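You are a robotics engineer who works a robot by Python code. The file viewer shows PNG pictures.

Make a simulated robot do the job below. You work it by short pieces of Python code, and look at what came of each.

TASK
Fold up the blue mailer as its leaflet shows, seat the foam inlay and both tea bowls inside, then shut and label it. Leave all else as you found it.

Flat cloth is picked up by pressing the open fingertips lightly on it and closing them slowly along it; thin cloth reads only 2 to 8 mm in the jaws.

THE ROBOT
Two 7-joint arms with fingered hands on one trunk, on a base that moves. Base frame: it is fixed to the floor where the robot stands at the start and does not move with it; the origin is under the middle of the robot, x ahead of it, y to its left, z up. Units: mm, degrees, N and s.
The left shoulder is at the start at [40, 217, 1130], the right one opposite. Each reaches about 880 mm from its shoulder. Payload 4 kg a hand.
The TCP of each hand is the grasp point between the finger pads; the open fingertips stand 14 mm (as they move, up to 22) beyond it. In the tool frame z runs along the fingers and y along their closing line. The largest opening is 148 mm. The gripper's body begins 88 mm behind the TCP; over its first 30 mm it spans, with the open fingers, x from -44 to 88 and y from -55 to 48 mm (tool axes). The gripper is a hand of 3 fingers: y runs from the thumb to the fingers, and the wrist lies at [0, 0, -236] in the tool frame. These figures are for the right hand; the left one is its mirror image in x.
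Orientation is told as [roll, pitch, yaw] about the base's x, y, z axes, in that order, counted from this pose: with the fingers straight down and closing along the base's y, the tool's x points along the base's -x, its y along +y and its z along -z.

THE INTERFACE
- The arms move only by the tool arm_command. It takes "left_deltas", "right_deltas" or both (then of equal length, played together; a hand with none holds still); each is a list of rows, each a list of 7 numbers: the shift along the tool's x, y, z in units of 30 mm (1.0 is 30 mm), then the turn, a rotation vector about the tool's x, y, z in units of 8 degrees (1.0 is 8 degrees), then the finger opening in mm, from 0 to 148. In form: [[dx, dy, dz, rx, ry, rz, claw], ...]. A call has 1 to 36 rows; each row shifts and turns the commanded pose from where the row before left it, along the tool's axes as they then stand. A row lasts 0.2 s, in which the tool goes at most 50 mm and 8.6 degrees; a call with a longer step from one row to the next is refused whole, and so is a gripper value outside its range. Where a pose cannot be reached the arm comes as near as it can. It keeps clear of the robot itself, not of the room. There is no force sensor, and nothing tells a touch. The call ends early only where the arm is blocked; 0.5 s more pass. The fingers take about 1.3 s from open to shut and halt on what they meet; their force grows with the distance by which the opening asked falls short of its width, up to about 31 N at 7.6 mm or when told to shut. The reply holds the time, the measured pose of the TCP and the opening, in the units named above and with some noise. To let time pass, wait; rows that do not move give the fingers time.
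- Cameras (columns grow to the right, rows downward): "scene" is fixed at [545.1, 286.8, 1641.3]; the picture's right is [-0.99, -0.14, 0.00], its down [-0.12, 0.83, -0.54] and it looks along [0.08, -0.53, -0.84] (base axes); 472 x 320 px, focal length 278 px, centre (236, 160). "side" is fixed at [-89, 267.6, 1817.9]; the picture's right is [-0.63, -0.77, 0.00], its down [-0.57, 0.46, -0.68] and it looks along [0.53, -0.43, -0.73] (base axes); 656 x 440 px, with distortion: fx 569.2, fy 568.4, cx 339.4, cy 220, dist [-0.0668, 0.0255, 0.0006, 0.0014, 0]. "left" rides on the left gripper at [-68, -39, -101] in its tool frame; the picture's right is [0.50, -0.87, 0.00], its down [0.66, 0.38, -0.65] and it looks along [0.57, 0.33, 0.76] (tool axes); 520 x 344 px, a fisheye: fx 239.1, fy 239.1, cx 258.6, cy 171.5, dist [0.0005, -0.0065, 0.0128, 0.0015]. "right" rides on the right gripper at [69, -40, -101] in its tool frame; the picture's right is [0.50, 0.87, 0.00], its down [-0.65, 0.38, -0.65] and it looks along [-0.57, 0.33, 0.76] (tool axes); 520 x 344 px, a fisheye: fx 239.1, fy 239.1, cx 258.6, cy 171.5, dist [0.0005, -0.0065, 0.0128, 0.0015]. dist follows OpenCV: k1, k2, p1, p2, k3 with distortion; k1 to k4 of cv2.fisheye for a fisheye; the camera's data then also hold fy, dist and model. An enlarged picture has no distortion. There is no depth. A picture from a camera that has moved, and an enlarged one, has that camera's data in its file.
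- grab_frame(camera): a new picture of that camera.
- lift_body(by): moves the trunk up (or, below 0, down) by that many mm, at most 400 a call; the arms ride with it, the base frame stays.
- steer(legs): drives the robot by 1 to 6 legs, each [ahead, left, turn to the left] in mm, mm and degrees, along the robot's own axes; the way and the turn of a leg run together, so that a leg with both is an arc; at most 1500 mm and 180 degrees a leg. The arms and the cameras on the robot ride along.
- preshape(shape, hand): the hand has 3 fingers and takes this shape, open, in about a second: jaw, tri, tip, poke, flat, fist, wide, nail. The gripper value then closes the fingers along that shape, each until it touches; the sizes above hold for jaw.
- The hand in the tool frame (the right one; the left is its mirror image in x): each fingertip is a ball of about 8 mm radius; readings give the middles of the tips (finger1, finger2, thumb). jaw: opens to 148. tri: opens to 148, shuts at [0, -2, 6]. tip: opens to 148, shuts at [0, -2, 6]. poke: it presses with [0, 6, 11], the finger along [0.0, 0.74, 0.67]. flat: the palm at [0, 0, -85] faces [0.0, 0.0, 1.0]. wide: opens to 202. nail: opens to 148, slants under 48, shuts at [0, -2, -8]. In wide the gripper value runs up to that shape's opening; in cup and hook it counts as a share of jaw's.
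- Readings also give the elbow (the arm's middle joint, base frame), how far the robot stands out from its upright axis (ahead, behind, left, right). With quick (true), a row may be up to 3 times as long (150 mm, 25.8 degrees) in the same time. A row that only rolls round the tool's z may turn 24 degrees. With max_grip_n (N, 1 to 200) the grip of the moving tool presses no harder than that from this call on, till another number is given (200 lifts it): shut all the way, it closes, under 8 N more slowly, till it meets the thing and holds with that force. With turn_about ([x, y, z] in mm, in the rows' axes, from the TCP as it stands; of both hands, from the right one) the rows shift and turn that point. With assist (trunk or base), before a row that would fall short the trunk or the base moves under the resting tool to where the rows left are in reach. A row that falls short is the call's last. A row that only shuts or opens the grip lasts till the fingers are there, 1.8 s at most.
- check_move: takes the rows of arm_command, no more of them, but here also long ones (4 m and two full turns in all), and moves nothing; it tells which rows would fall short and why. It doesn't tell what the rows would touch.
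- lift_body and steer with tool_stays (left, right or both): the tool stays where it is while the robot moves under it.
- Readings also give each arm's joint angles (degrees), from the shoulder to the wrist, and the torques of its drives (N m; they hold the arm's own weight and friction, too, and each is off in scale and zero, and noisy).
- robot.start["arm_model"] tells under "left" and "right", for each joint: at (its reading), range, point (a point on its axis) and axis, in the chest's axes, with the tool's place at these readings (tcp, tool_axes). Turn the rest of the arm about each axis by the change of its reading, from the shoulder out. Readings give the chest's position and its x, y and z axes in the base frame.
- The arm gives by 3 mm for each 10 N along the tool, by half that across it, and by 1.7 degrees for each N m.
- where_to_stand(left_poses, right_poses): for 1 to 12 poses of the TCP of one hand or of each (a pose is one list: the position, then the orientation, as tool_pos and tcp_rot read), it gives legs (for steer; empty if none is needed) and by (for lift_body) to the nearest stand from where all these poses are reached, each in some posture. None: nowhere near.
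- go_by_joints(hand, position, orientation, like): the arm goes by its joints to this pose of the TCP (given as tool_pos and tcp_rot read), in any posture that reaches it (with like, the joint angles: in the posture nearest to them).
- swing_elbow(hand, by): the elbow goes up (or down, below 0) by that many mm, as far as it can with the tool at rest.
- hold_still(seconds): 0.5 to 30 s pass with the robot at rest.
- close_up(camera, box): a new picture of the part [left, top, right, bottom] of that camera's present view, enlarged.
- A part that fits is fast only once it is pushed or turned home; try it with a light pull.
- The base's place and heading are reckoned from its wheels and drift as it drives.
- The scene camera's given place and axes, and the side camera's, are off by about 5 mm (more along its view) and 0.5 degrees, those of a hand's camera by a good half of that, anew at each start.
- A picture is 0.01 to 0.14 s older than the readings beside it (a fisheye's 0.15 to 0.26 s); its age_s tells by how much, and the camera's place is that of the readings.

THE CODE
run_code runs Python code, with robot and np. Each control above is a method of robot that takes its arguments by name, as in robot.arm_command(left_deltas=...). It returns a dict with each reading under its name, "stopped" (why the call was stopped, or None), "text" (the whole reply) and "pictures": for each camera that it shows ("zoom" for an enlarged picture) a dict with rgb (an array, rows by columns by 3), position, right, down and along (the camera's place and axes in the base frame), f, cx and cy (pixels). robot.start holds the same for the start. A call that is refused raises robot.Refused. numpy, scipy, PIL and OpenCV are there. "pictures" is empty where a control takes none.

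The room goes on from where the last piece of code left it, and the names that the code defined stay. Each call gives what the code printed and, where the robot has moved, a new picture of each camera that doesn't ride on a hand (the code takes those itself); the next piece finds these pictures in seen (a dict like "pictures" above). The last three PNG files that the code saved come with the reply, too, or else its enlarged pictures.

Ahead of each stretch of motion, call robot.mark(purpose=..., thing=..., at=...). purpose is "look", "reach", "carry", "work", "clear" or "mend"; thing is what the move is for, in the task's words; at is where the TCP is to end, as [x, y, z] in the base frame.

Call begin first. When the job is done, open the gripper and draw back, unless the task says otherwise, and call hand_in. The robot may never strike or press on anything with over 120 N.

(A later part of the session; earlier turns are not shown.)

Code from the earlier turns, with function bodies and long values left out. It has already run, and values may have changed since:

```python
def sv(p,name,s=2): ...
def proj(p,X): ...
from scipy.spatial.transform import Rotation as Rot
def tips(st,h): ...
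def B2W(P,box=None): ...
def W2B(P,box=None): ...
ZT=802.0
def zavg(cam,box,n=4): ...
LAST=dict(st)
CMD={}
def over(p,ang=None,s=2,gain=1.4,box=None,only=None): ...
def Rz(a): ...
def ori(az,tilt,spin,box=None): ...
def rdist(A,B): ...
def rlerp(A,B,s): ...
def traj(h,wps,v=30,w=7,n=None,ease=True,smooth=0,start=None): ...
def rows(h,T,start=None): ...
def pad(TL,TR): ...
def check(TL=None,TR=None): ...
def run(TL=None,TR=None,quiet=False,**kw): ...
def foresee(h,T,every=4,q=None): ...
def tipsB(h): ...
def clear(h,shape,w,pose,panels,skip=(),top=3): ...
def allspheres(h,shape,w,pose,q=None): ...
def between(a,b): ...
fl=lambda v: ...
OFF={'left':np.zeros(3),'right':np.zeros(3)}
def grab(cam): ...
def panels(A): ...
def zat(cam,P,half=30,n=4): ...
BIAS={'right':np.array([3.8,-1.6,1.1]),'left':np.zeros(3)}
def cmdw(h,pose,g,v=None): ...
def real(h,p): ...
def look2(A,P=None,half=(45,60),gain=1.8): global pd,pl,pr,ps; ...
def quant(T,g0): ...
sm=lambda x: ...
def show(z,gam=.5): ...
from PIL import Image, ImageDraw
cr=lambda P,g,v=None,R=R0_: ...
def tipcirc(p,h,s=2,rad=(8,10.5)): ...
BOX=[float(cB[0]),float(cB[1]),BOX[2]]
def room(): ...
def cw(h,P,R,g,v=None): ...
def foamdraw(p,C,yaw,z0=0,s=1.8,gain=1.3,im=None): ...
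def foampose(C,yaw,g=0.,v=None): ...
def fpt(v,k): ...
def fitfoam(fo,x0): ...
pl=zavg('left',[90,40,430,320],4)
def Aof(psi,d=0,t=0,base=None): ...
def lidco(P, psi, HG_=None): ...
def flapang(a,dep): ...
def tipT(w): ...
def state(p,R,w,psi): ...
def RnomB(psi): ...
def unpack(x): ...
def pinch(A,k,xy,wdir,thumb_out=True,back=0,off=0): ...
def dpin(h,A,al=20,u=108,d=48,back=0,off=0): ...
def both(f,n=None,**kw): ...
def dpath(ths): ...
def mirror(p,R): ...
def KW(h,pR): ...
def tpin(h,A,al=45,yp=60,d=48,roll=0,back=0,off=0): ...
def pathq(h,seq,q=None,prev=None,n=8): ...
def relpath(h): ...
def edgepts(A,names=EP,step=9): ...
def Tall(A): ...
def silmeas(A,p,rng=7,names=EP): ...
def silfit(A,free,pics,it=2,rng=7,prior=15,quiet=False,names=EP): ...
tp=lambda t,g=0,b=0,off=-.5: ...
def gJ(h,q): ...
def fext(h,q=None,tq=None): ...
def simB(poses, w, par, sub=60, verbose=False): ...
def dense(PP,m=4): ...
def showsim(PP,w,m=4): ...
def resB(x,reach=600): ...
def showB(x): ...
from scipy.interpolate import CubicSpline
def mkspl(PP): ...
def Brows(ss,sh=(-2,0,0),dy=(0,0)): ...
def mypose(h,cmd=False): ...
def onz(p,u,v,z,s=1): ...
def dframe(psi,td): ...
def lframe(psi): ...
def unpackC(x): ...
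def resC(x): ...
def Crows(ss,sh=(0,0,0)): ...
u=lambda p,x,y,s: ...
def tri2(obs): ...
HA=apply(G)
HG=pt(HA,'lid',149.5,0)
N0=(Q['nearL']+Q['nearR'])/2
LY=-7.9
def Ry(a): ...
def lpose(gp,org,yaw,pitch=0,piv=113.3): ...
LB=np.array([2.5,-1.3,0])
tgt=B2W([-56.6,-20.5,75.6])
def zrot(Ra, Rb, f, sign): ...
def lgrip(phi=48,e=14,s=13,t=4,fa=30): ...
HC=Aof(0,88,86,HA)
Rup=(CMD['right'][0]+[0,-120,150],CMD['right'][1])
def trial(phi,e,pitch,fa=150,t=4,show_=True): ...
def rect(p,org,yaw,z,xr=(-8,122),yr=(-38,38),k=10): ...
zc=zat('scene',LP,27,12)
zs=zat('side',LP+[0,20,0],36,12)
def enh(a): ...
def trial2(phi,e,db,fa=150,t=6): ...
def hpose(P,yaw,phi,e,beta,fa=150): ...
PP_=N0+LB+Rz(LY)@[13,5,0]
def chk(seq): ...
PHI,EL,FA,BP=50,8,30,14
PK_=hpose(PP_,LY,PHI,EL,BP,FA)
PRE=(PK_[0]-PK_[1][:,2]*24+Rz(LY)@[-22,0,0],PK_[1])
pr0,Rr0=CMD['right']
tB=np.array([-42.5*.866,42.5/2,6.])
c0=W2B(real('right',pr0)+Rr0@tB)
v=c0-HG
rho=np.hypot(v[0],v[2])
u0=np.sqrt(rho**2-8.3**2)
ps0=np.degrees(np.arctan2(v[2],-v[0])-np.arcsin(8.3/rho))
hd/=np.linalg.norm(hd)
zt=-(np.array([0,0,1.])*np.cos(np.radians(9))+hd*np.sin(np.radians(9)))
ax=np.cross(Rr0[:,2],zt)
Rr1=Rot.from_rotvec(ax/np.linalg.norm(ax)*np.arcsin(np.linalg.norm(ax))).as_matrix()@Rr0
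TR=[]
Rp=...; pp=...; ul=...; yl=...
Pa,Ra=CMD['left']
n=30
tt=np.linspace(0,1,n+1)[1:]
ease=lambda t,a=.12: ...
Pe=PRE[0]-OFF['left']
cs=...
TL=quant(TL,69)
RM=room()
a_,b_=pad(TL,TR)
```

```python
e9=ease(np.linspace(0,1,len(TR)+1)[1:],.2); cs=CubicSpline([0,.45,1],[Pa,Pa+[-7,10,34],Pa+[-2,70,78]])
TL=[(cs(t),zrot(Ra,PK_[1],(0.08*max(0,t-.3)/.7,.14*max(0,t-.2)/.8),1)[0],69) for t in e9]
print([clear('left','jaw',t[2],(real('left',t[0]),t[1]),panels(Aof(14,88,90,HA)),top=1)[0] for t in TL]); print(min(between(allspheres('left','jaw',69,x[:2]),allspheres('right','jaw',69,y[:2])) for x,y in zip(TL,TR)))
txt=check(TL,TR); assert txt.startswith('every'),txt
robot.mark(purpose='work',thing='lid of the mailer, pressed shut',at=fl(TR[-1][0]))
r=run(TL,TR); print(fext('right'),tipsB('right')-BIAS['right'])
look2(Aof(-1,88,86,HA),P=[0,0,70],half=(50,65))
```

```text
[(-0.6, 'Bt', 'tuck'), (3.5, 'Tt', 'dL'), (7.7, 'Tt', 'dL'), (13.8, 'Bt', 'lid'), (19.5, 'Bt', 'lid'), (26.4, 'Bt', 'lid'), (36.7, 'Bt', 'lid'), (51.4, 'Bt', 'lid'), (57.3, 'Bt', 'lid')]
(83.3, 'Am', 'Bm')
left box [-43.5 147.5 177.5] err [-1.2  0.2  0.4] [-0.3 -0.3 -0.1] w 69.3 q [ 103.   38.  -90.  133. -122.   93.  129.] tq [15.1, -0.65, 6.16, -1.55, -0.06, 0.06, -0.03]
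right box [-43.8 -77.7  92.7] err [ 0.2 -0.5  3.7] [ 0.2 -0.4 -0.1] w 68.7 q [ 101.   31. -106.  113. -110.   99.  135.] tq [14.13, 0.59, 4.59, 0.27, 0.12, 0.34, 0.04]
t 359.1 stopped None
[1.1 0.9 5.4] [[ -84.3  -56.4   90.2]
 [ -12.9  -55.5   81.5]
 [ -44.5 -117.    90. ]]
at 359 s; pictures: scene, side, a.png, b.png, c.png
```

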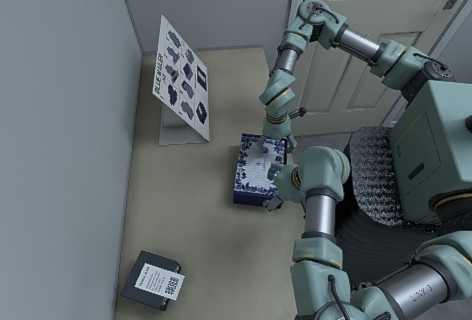

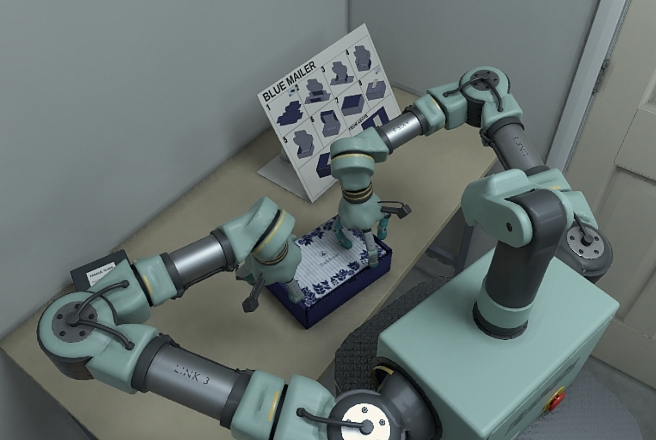

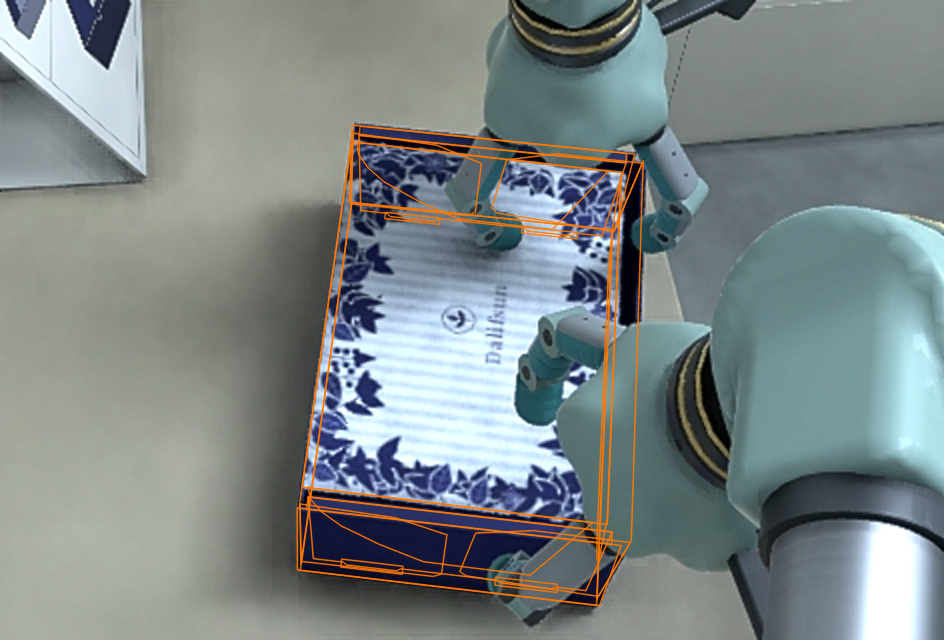

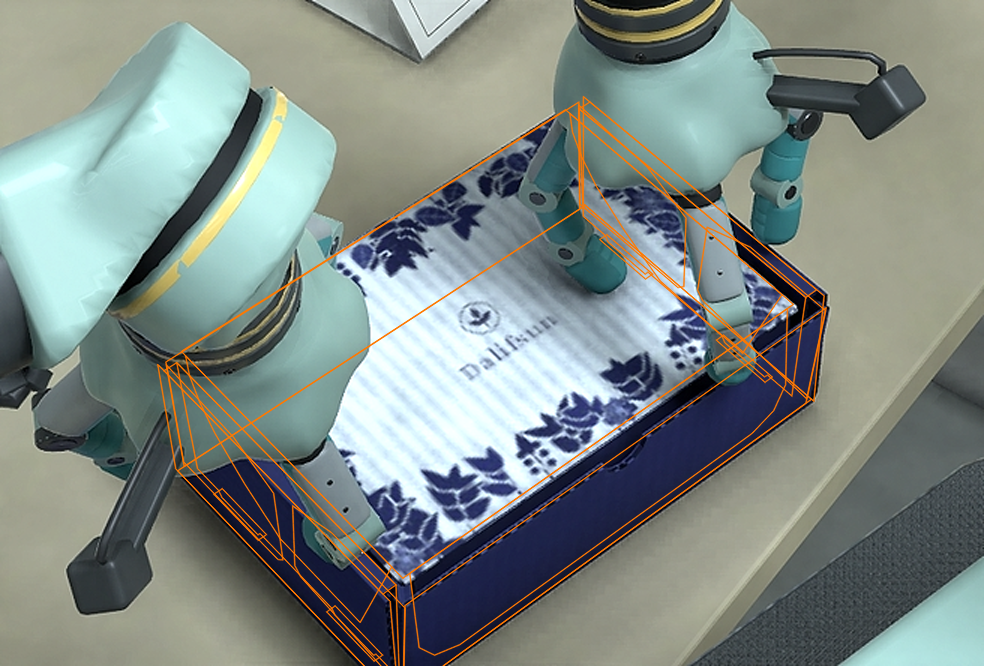

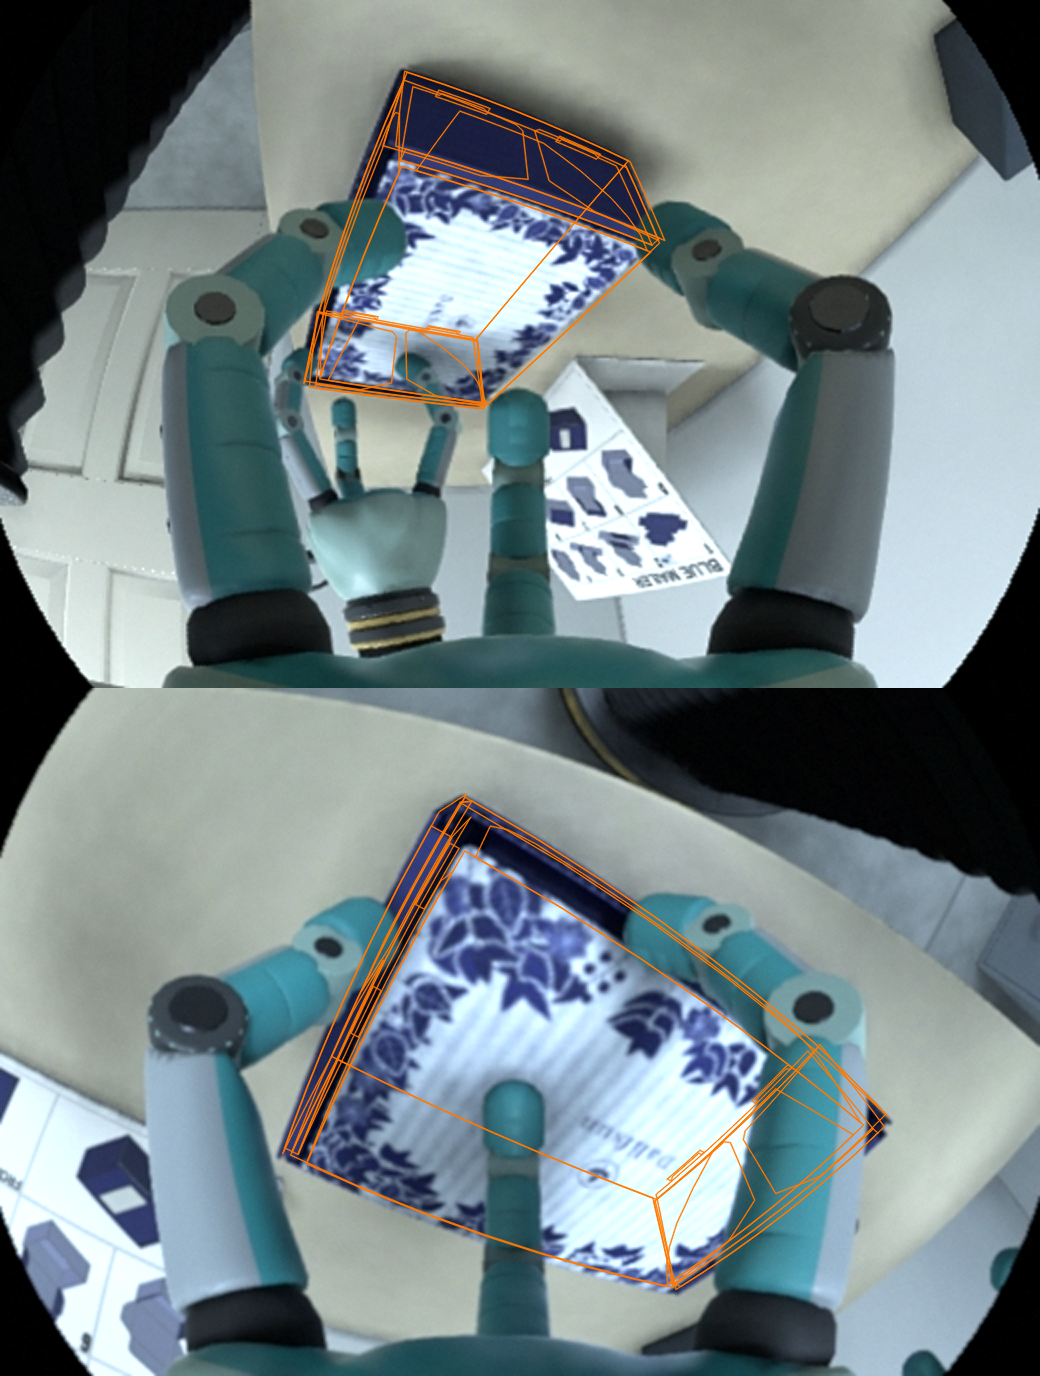

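```python
Pa,Ra=CMD['left']; n=27; tt=np.linspace(0,1,n+1)[1:]
Pe=PRE[0]-OFF['left']; cs=CubicSpline([0,.35,.7,1],[Pa,np.array([535,110,1000]),Pe+[-42,0,50],Pe],bc_type='clamped')
TL=quant([(cs(t),zrot(Ra,PK_[1],(float(ease(t,.1)),float(ease(t,.1))),1)[0],69 if t<.25 else max(36,69-(t-.25)*110)) for t in tt],69)
pr0,Rr0=CMD['right']; RW=ori(-75,18,10)
TRw=quant(traj('right',[(pr0+[0,0,22],Rr0,69,9),cr([5,-100,150],30,14,RW)],smooth=1),69)
print('max step',max(rdist(a[1],b[1]) for a,b in zip([CMD['left']]+TL[:-1],TL)),[round(t[2]) for t in TRw],[round(t[0][2]-ZT) for t in TRw])
print(min(clear('left','jaw',t[2],t[:2],RM,top=1)[0] for t in TL),min(clear('left','jaw',t[2],t[:2],{k:v for k,v in RM.items() if k=='label'},top=1)[0] for t in TL[:-3]))
txt=check(TL,TRw); assert txt.startswith('every'),txt
robot.mark(purpose='reach',thing='label',at=fl(TL[-1][0]))
r=run(TL,TRw)
look2(Aof(0,88,86,HA),P=[0,0,70],half=(45,60))
```

```text
max step 7.113336364909519 [69, 69, 69, 69, 59, 52, 45, 38, 30, 30] [92, 98, 106, 114, 121, 128, 135, 142, 148, 150]
(8.4, 'Bt', 'label') (15.7, 'Bt', 'label')
left box [158.7 432.6  86.5] err [ 0.6  1.3 -0.2] [-0.   0.  -0.3] w 35.7 q [  59.   59.  -70.   55.  -42.   75. -168.] tq [14.64, 7.7, 6.32, 0.8, 0.85, 0.47, 0.06]
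right box [  8.1 -98.9 150.3] err [0.9 3.1 0. ] [-0.2  0.  -0.2] w 29.6 q [102.  45. -98. 105. -96.  91. 109.] tq [16.27, -0.11, 6.46, -0.25, 0.24, 0.12, 0.0]
t 365.8 stopped None
at 366 s; pictures: scene, side, a.png, b.png, c.png
```

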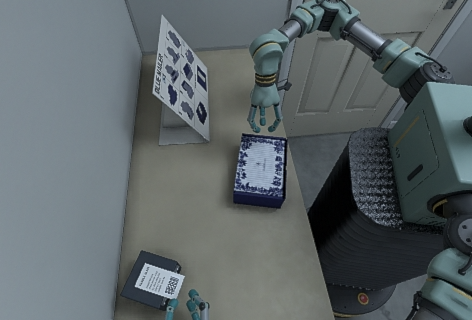

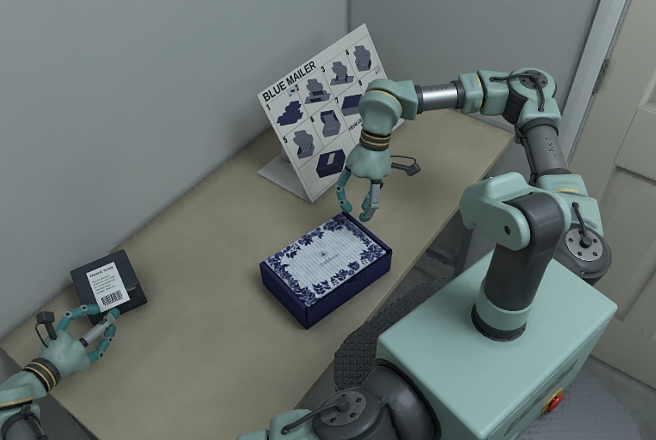

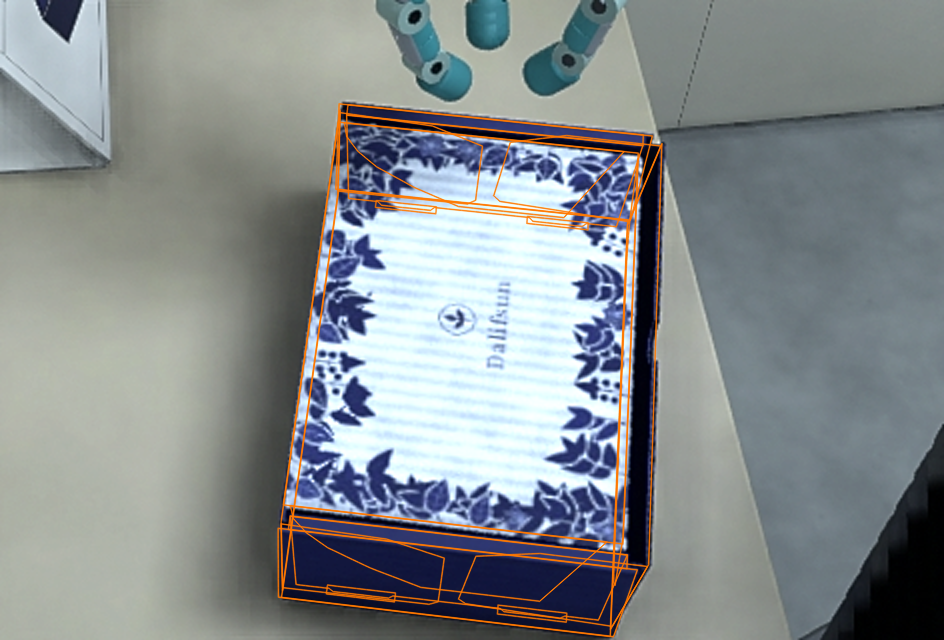

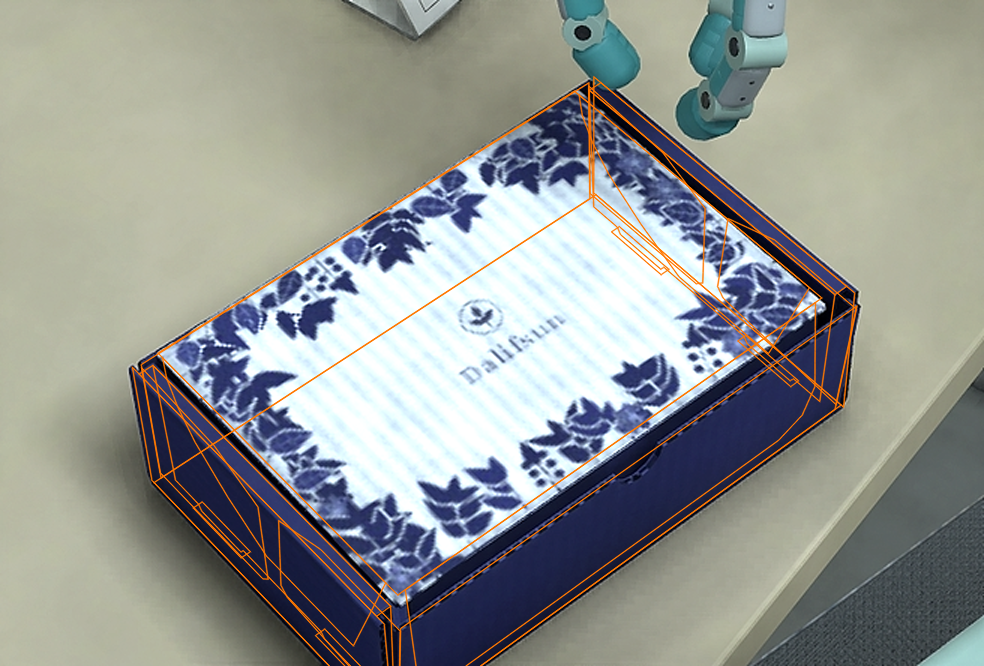

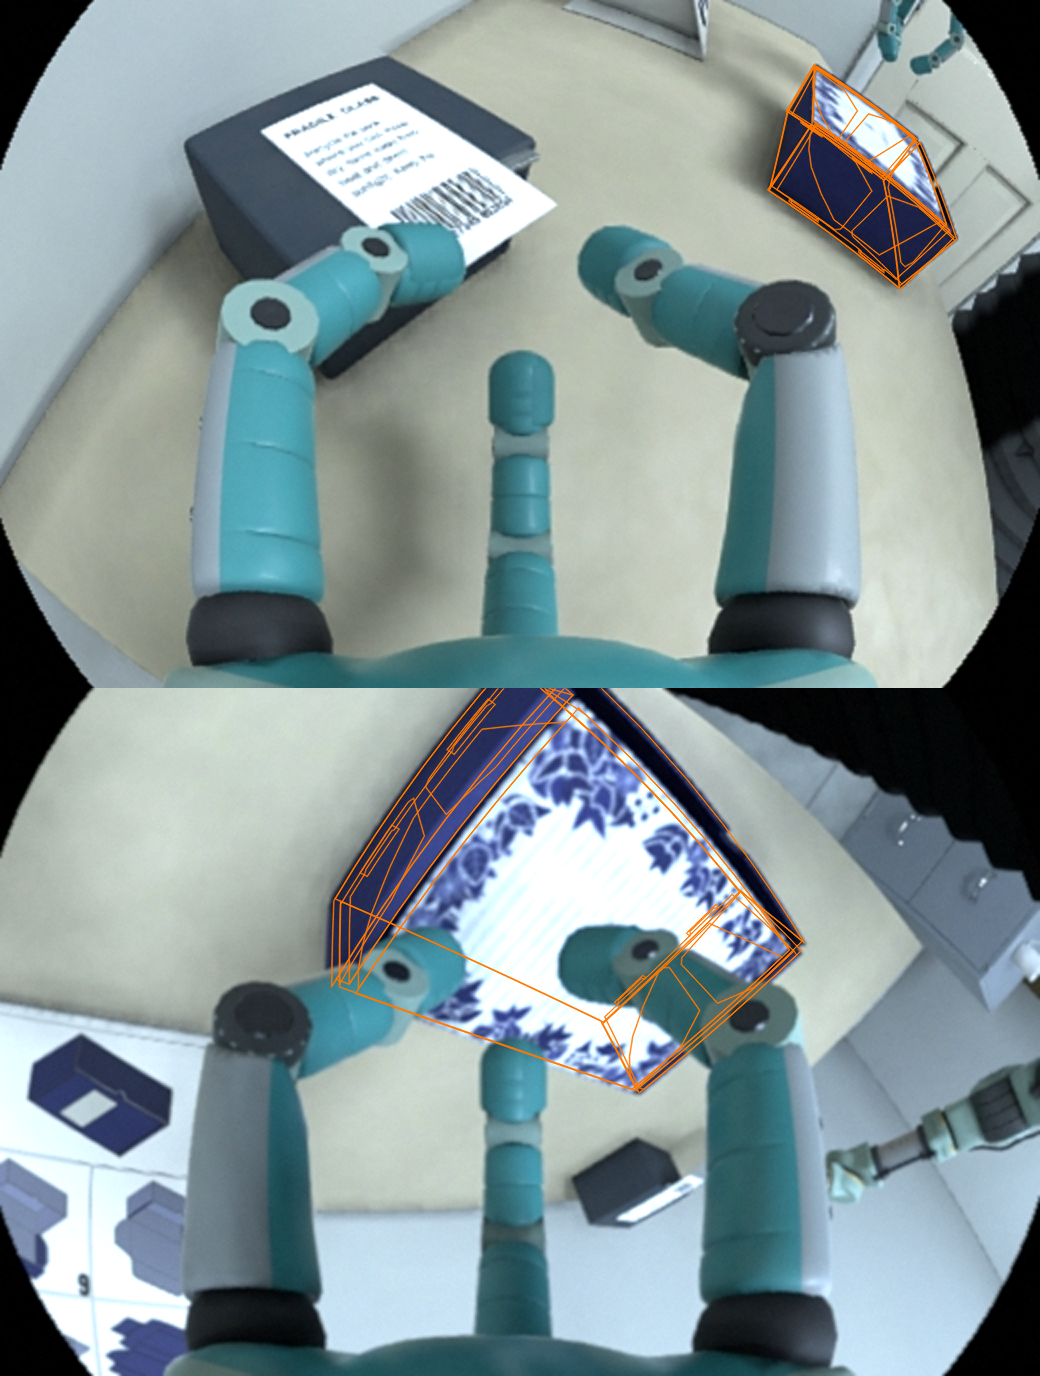

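```python
def labdraw(p,org,yaw,s=2,gain=1.2,im=None,pitch=0,col=(255,100,0)):
    im=im or Image.fromarray(over(p,False,s,gain)); d=ImageDraw.Draw(im)
    P=np.array([[0,30,0],[113.3,30,0],[113.3,-30,0],[0,-30,0],[0,30,0]],float); P=np.vstack([np.linspace(a,b,10) for a,b in zip(P[:-1],P[1:])])
    q=(proj(p,P@(Rz(yaw)@Ry(pitch)).T+org)+.5)*s-.5; d.line([tuple(x) for x in q],fill=col); return im
labdraw(pl,N0+LB+[0,0,.5],LY,3).save('a.png')
ims=[]
for cam,half in(('side',26),('scene',22)):
    z=zat(cam,tips(LAST,'left').mean(0)+[10,-10,0],half,6); z['rgb']=show(z,.8); ims.append(tipcirc(z,'left',1.2,(9.5,)))
H_=max(i.shape[0] for i in ims); sv(np.hstack([np.pad(i,((0,H_-i.shape[0]),(0,0),(0,0))) for i in ims]),'b.png',1)
z=zavg('side',[300,85,420,195],8); sv(show(z,.8),'c.png',2.2)
print((tips(LAST,'left')-N0-LB)@Rz(LY))
```

```text
[[ -0.8  37.1  16.8]
 [-30.4  27.  -15.9]
 [-34.7   7.8  24.5]]
at 366 s; pictures: a.png, b.png, c.png
```

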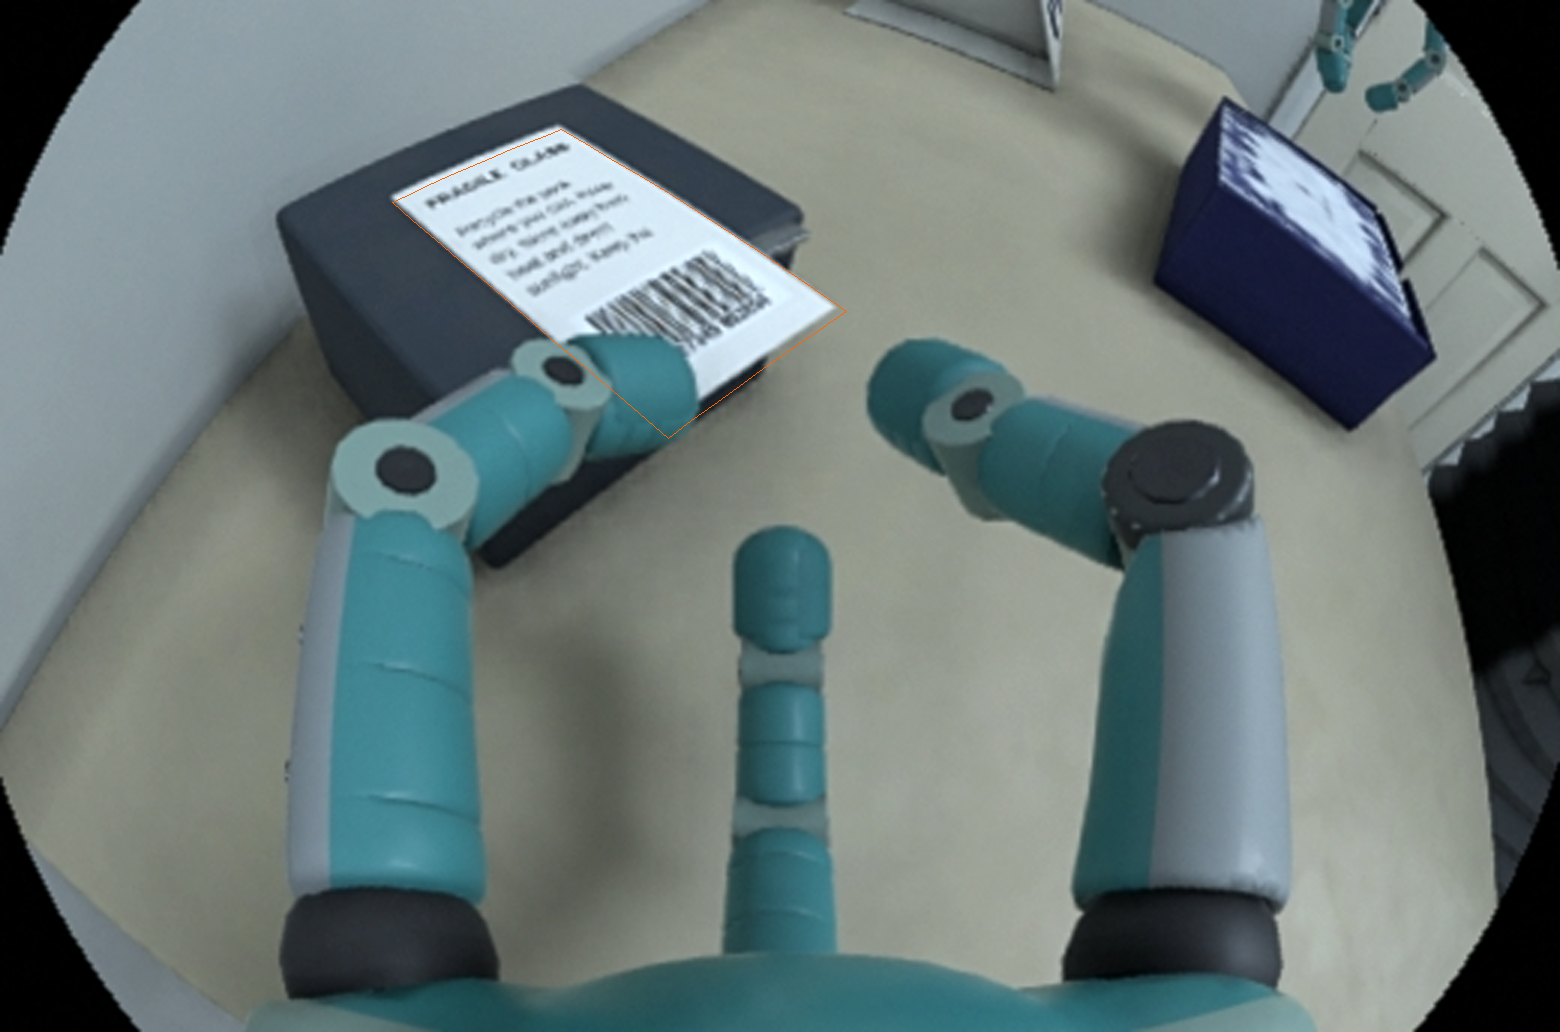

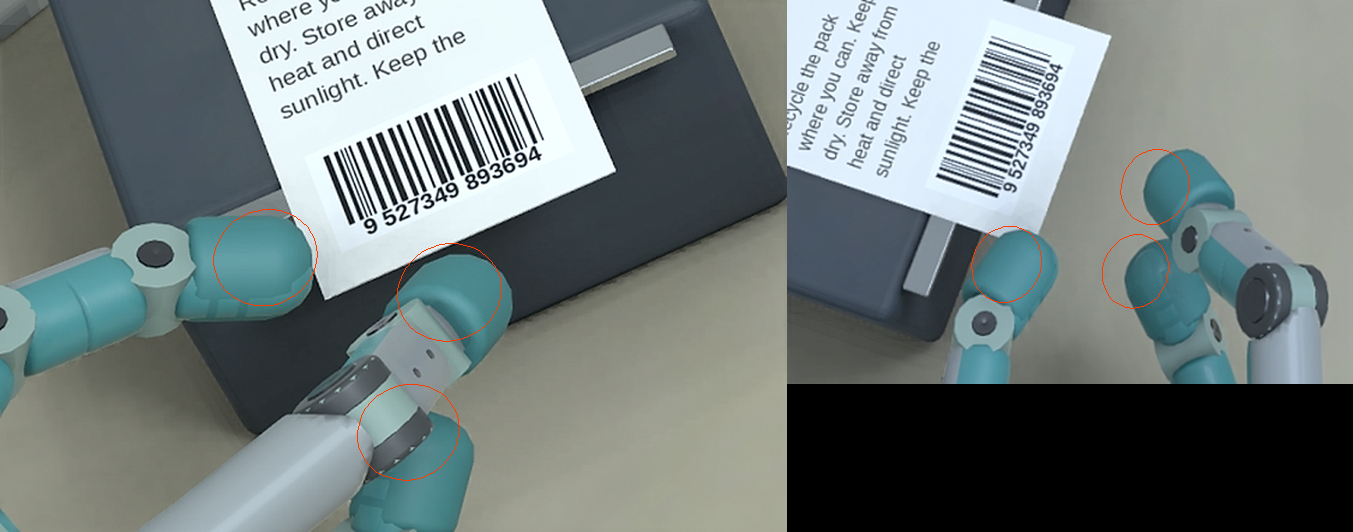

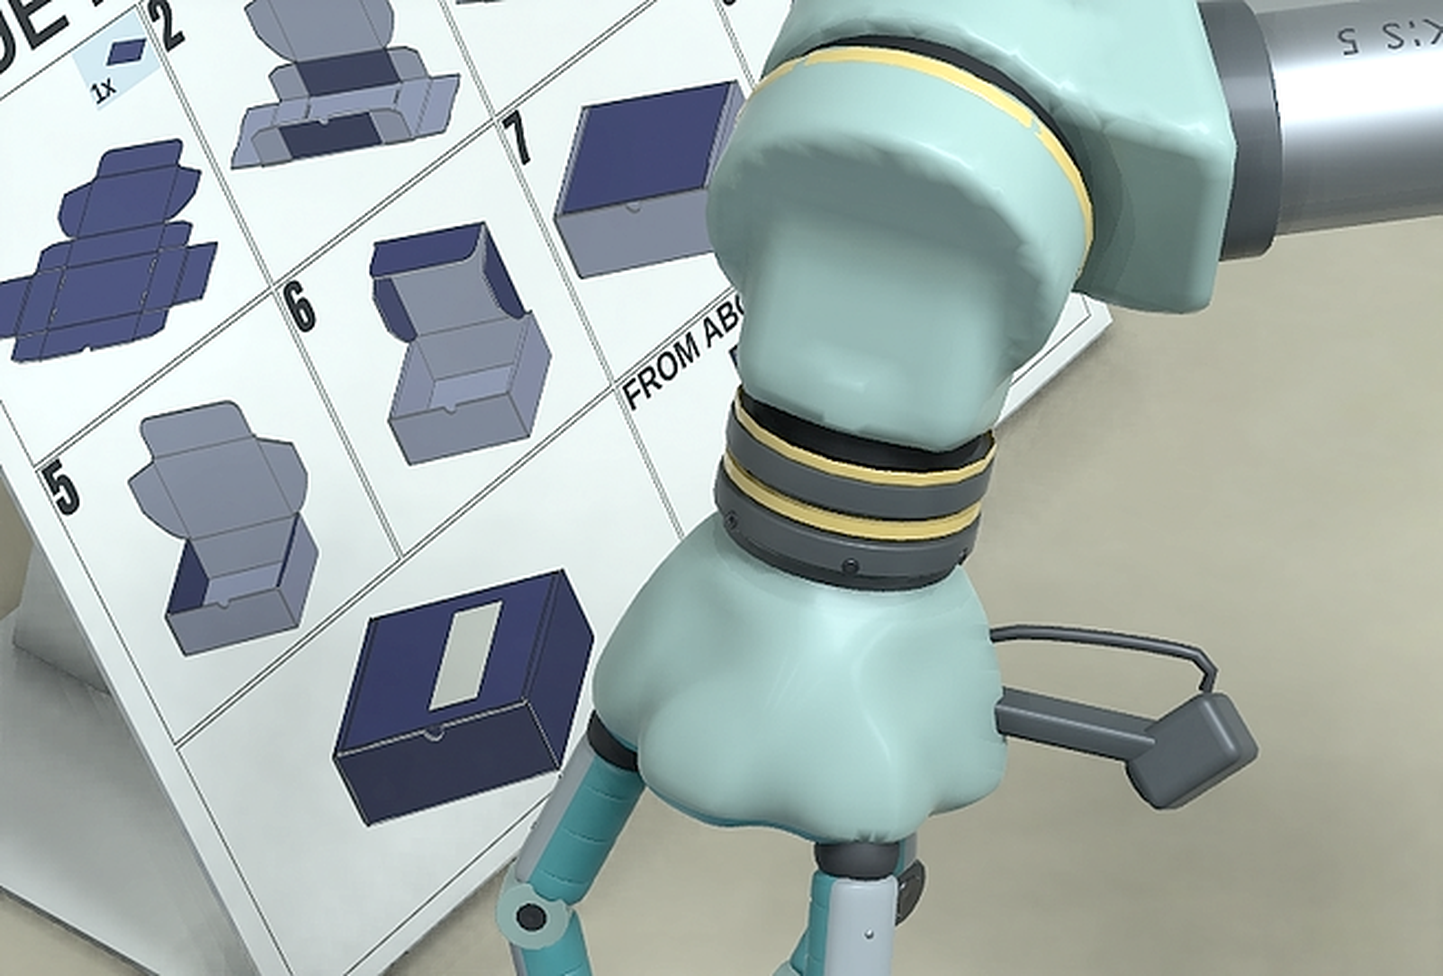

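```python
PKc=(PK_[0]+[0.6,0,4.5],PK_[1])
TL=traj('left',[cw('left',PKc[0]+Rz(LY)@[-14,6,1.5],PKc[1],36,12),cw('left',PKc[0],PKc[1],36,8)],smooth=.6)
print([clear('left','jaw',36,(t[0]+OFF['left']-LB,t[1]),RM,top=1)[0] for t in TL])
txt=check(TL); assert txt.startswith('every'),txt
robot.mark(purpose='reach',thing='label',at=fl(TL[-1][0]))
r=run(TL,quiet=True); print((tips(LAST,'left')-N0-LB)@Rz(LY))
r=run([(TL[-1][0],TL[-1][1],0)],max_grip_n=10); print((tips(LAST,'left')-N0-LB)@Rz(LY),LAST['left_fingertips'])
def lablook(P,hs=(40,32)):
    global zs,zc,pl
    zs=zat('side',P,hs[0],5); zc=zat('scene',P,hs[1],5); pl=grab('left')
    sv(show(zs,.8),'a.png',1.8); sv(show(zc,.8),'b.png',2.2); sv(over(pl,False,2.5,1.2),'c.png',1)
lablook(N0+[35,0,0])
```

```text
[(8.4, 'Bt', 'label'), (7.0, 'Bt', 'label'), (6.2, 'Bt', 'label'), (5.7, 'Bt', 'label'), (4.6, 'Bt', 'disp0'), (3.8, 'Bt', 'disp0'), (3.6, 'Bt', 'disp0')]
[[ 35.5  18.   14.3]
 [  5.9   7.9 -18.4]
 [  1.6 -11.3  22.1]]
left box [191.9 407.5  84.2] err [ 0.6 -0.2 -0.1] [-0.1 -0.  -0.3] w 0.2 q [  62.   53.  -70.   48.  -44.   76. -167.] tq [15.79, 6.44, 5.67, 0.32, 0.67, 0.53, -0.06]
right box [   7.5 -102.2  148.9] err [ 0.4 -0.2 -1.4] [-0.2  0.  -0.2] w 29.6 q [102.  45. -98. 105. -96.  91. 109.] tq [16.49, -0.01, 6.93, -0.01, 0.15, 0.05, 0.03]
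t 369.8 stopped None
[[19.9  7.9  8.6]
 [11.3  5.  -1.7]
 [11.4  0.7 10.5]] [[-6.1, 3.1, 5.7], [7.6, 3.7, 6.0], [-0.3, -6.6, 5.8]]
at 370 s; pictures: scene, side, a.png, b.png, c.png
```

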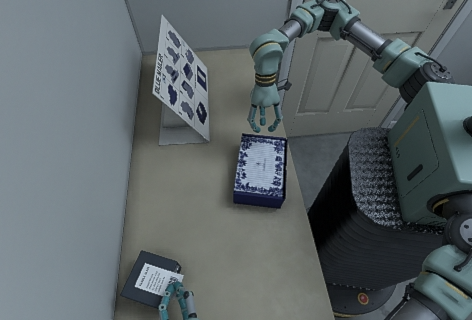

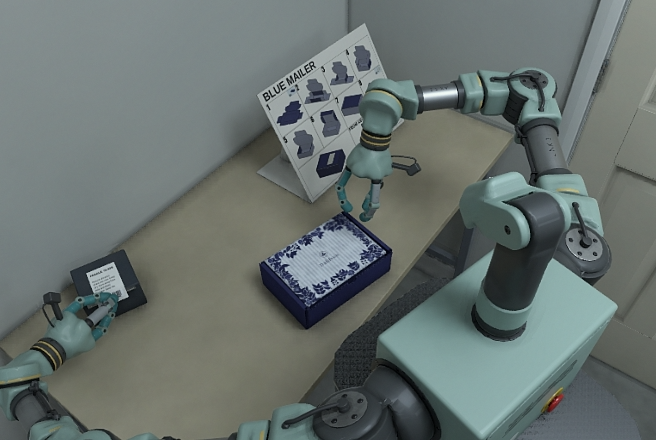

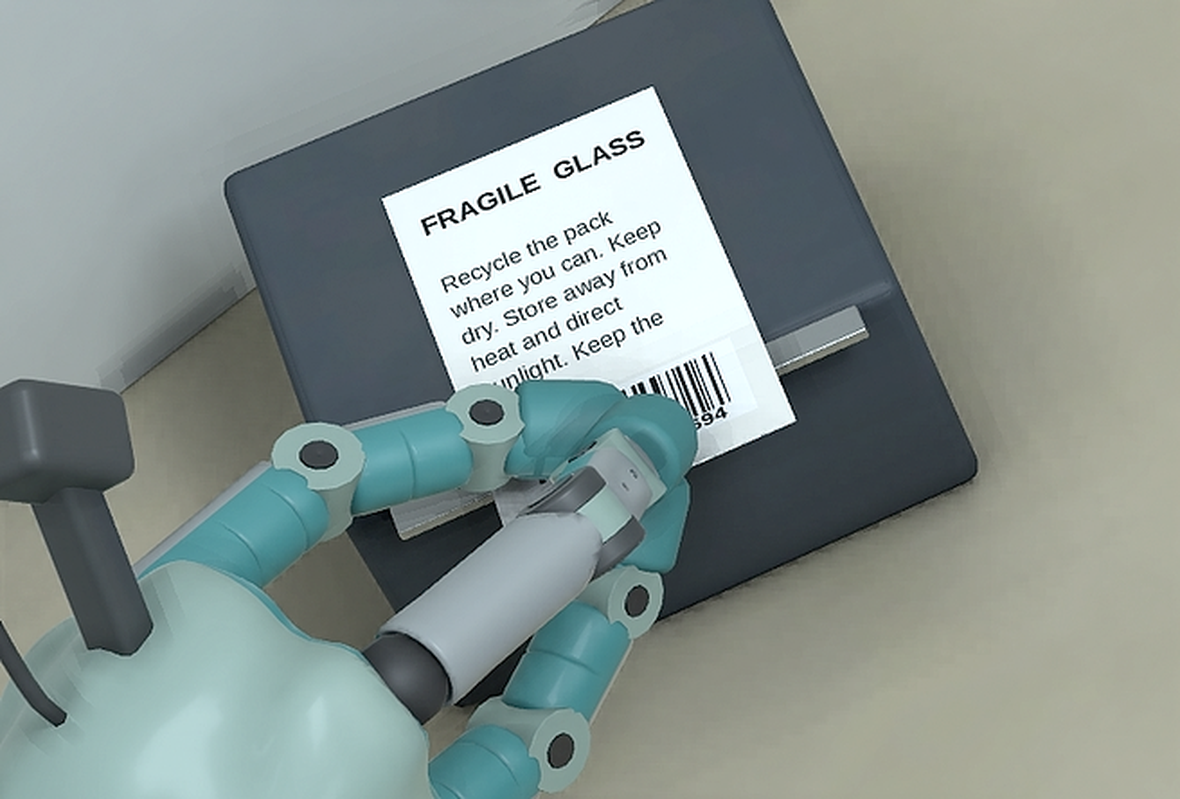

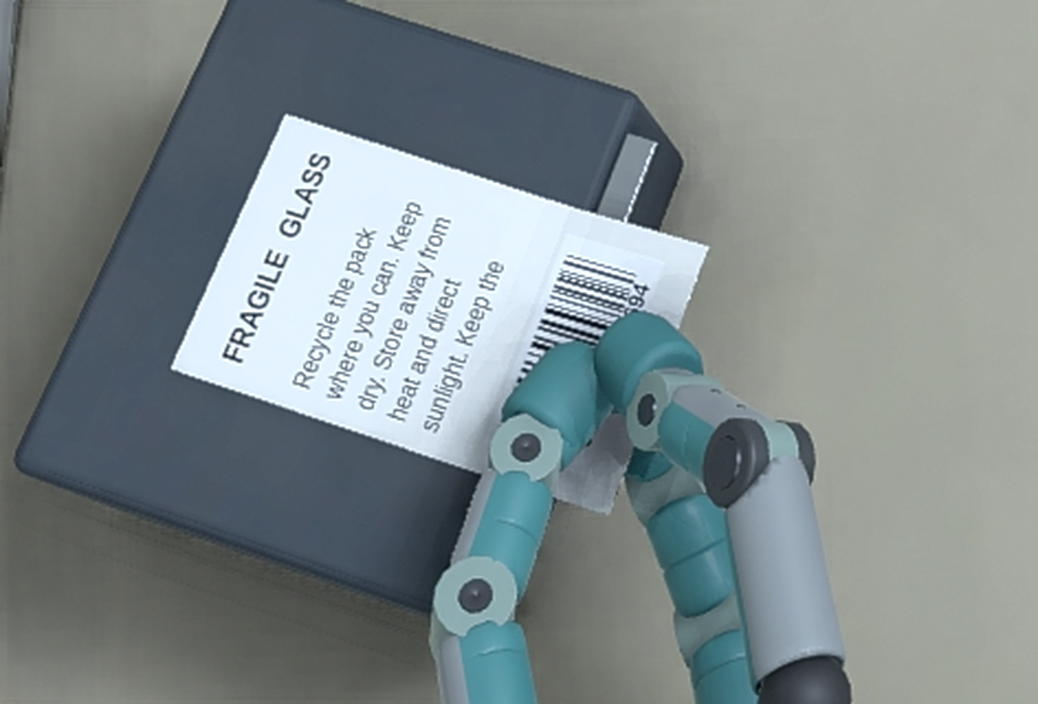

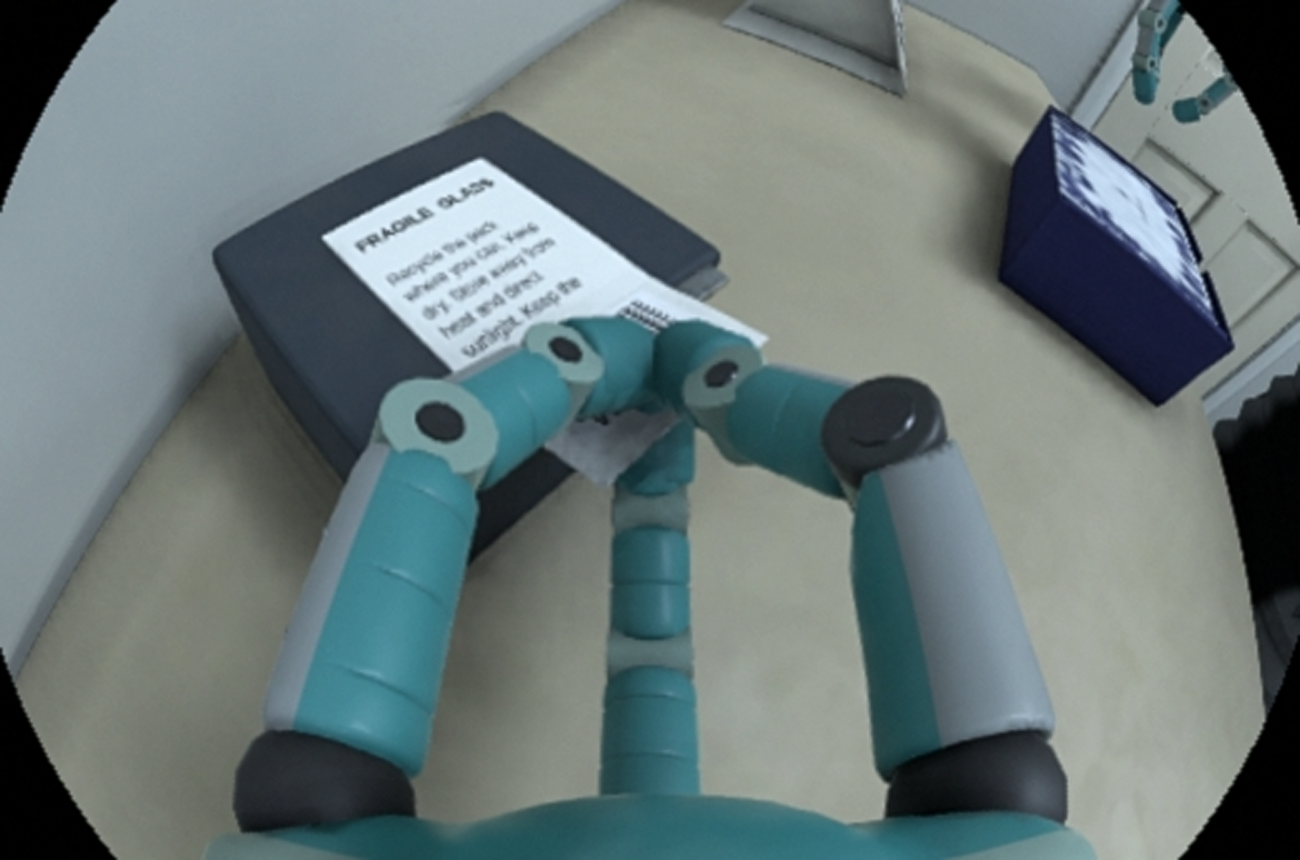

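```python
def lp(s,z,b,t=5): return cw('left',*hpose(N0+LB+Rz(LY)@[s,t,z],LY,PHI,EL,b,FA),0)
TL=traj('left',[lp(19,20,20)+(7,),lp(27,42,23)+(8,)])
txt=check(TL+[lp(36,66,24),lp(30,120,24)]); print(txt[:120])
robot.mark(purpose='work',thing='label, peeled off its dispenser',at=fl(lp(36,66,24)[0]))
r=run(TL); print(fext('left'),LAST['left_fingertips'])
lablook(N0+[45,0,20])
```

```text
every row is in reach
left fingertips at the last pose, as now bent (base frame): [[730.0, 215.0, 1001.0], [719.0, 214.0
left box [205.9 406.1 122.3] err [0.8 0.9 0.1] [0.1 0.1 0.2] w 0.2 q [  73.   52.  -79.   46.  -48.   80. -155.] tq [17.54, 3.36, 5.53, 0.27, 0.71, 0.53, 0.04]
right box [   7.6 -102.1  148.9] err [ 0.5 -0.1 -1.4] [-0.2  0.  -0.2] w 29.6 q [102.  45. -98. 105. -96.  91. 109.] tq [16.13, 0.25, 7.08, -0.05, 0.2, 0.02, -0.04]
t 371.7 stopped None
[0.4 0.4 0.5] [[-5.2, 3.1, 6.2], [7.6, 3.7, 6.0], [-0.3, -6.6, 5.8]]
at 372 s; pictures: scene, side, a.png, b.png, c.png
```

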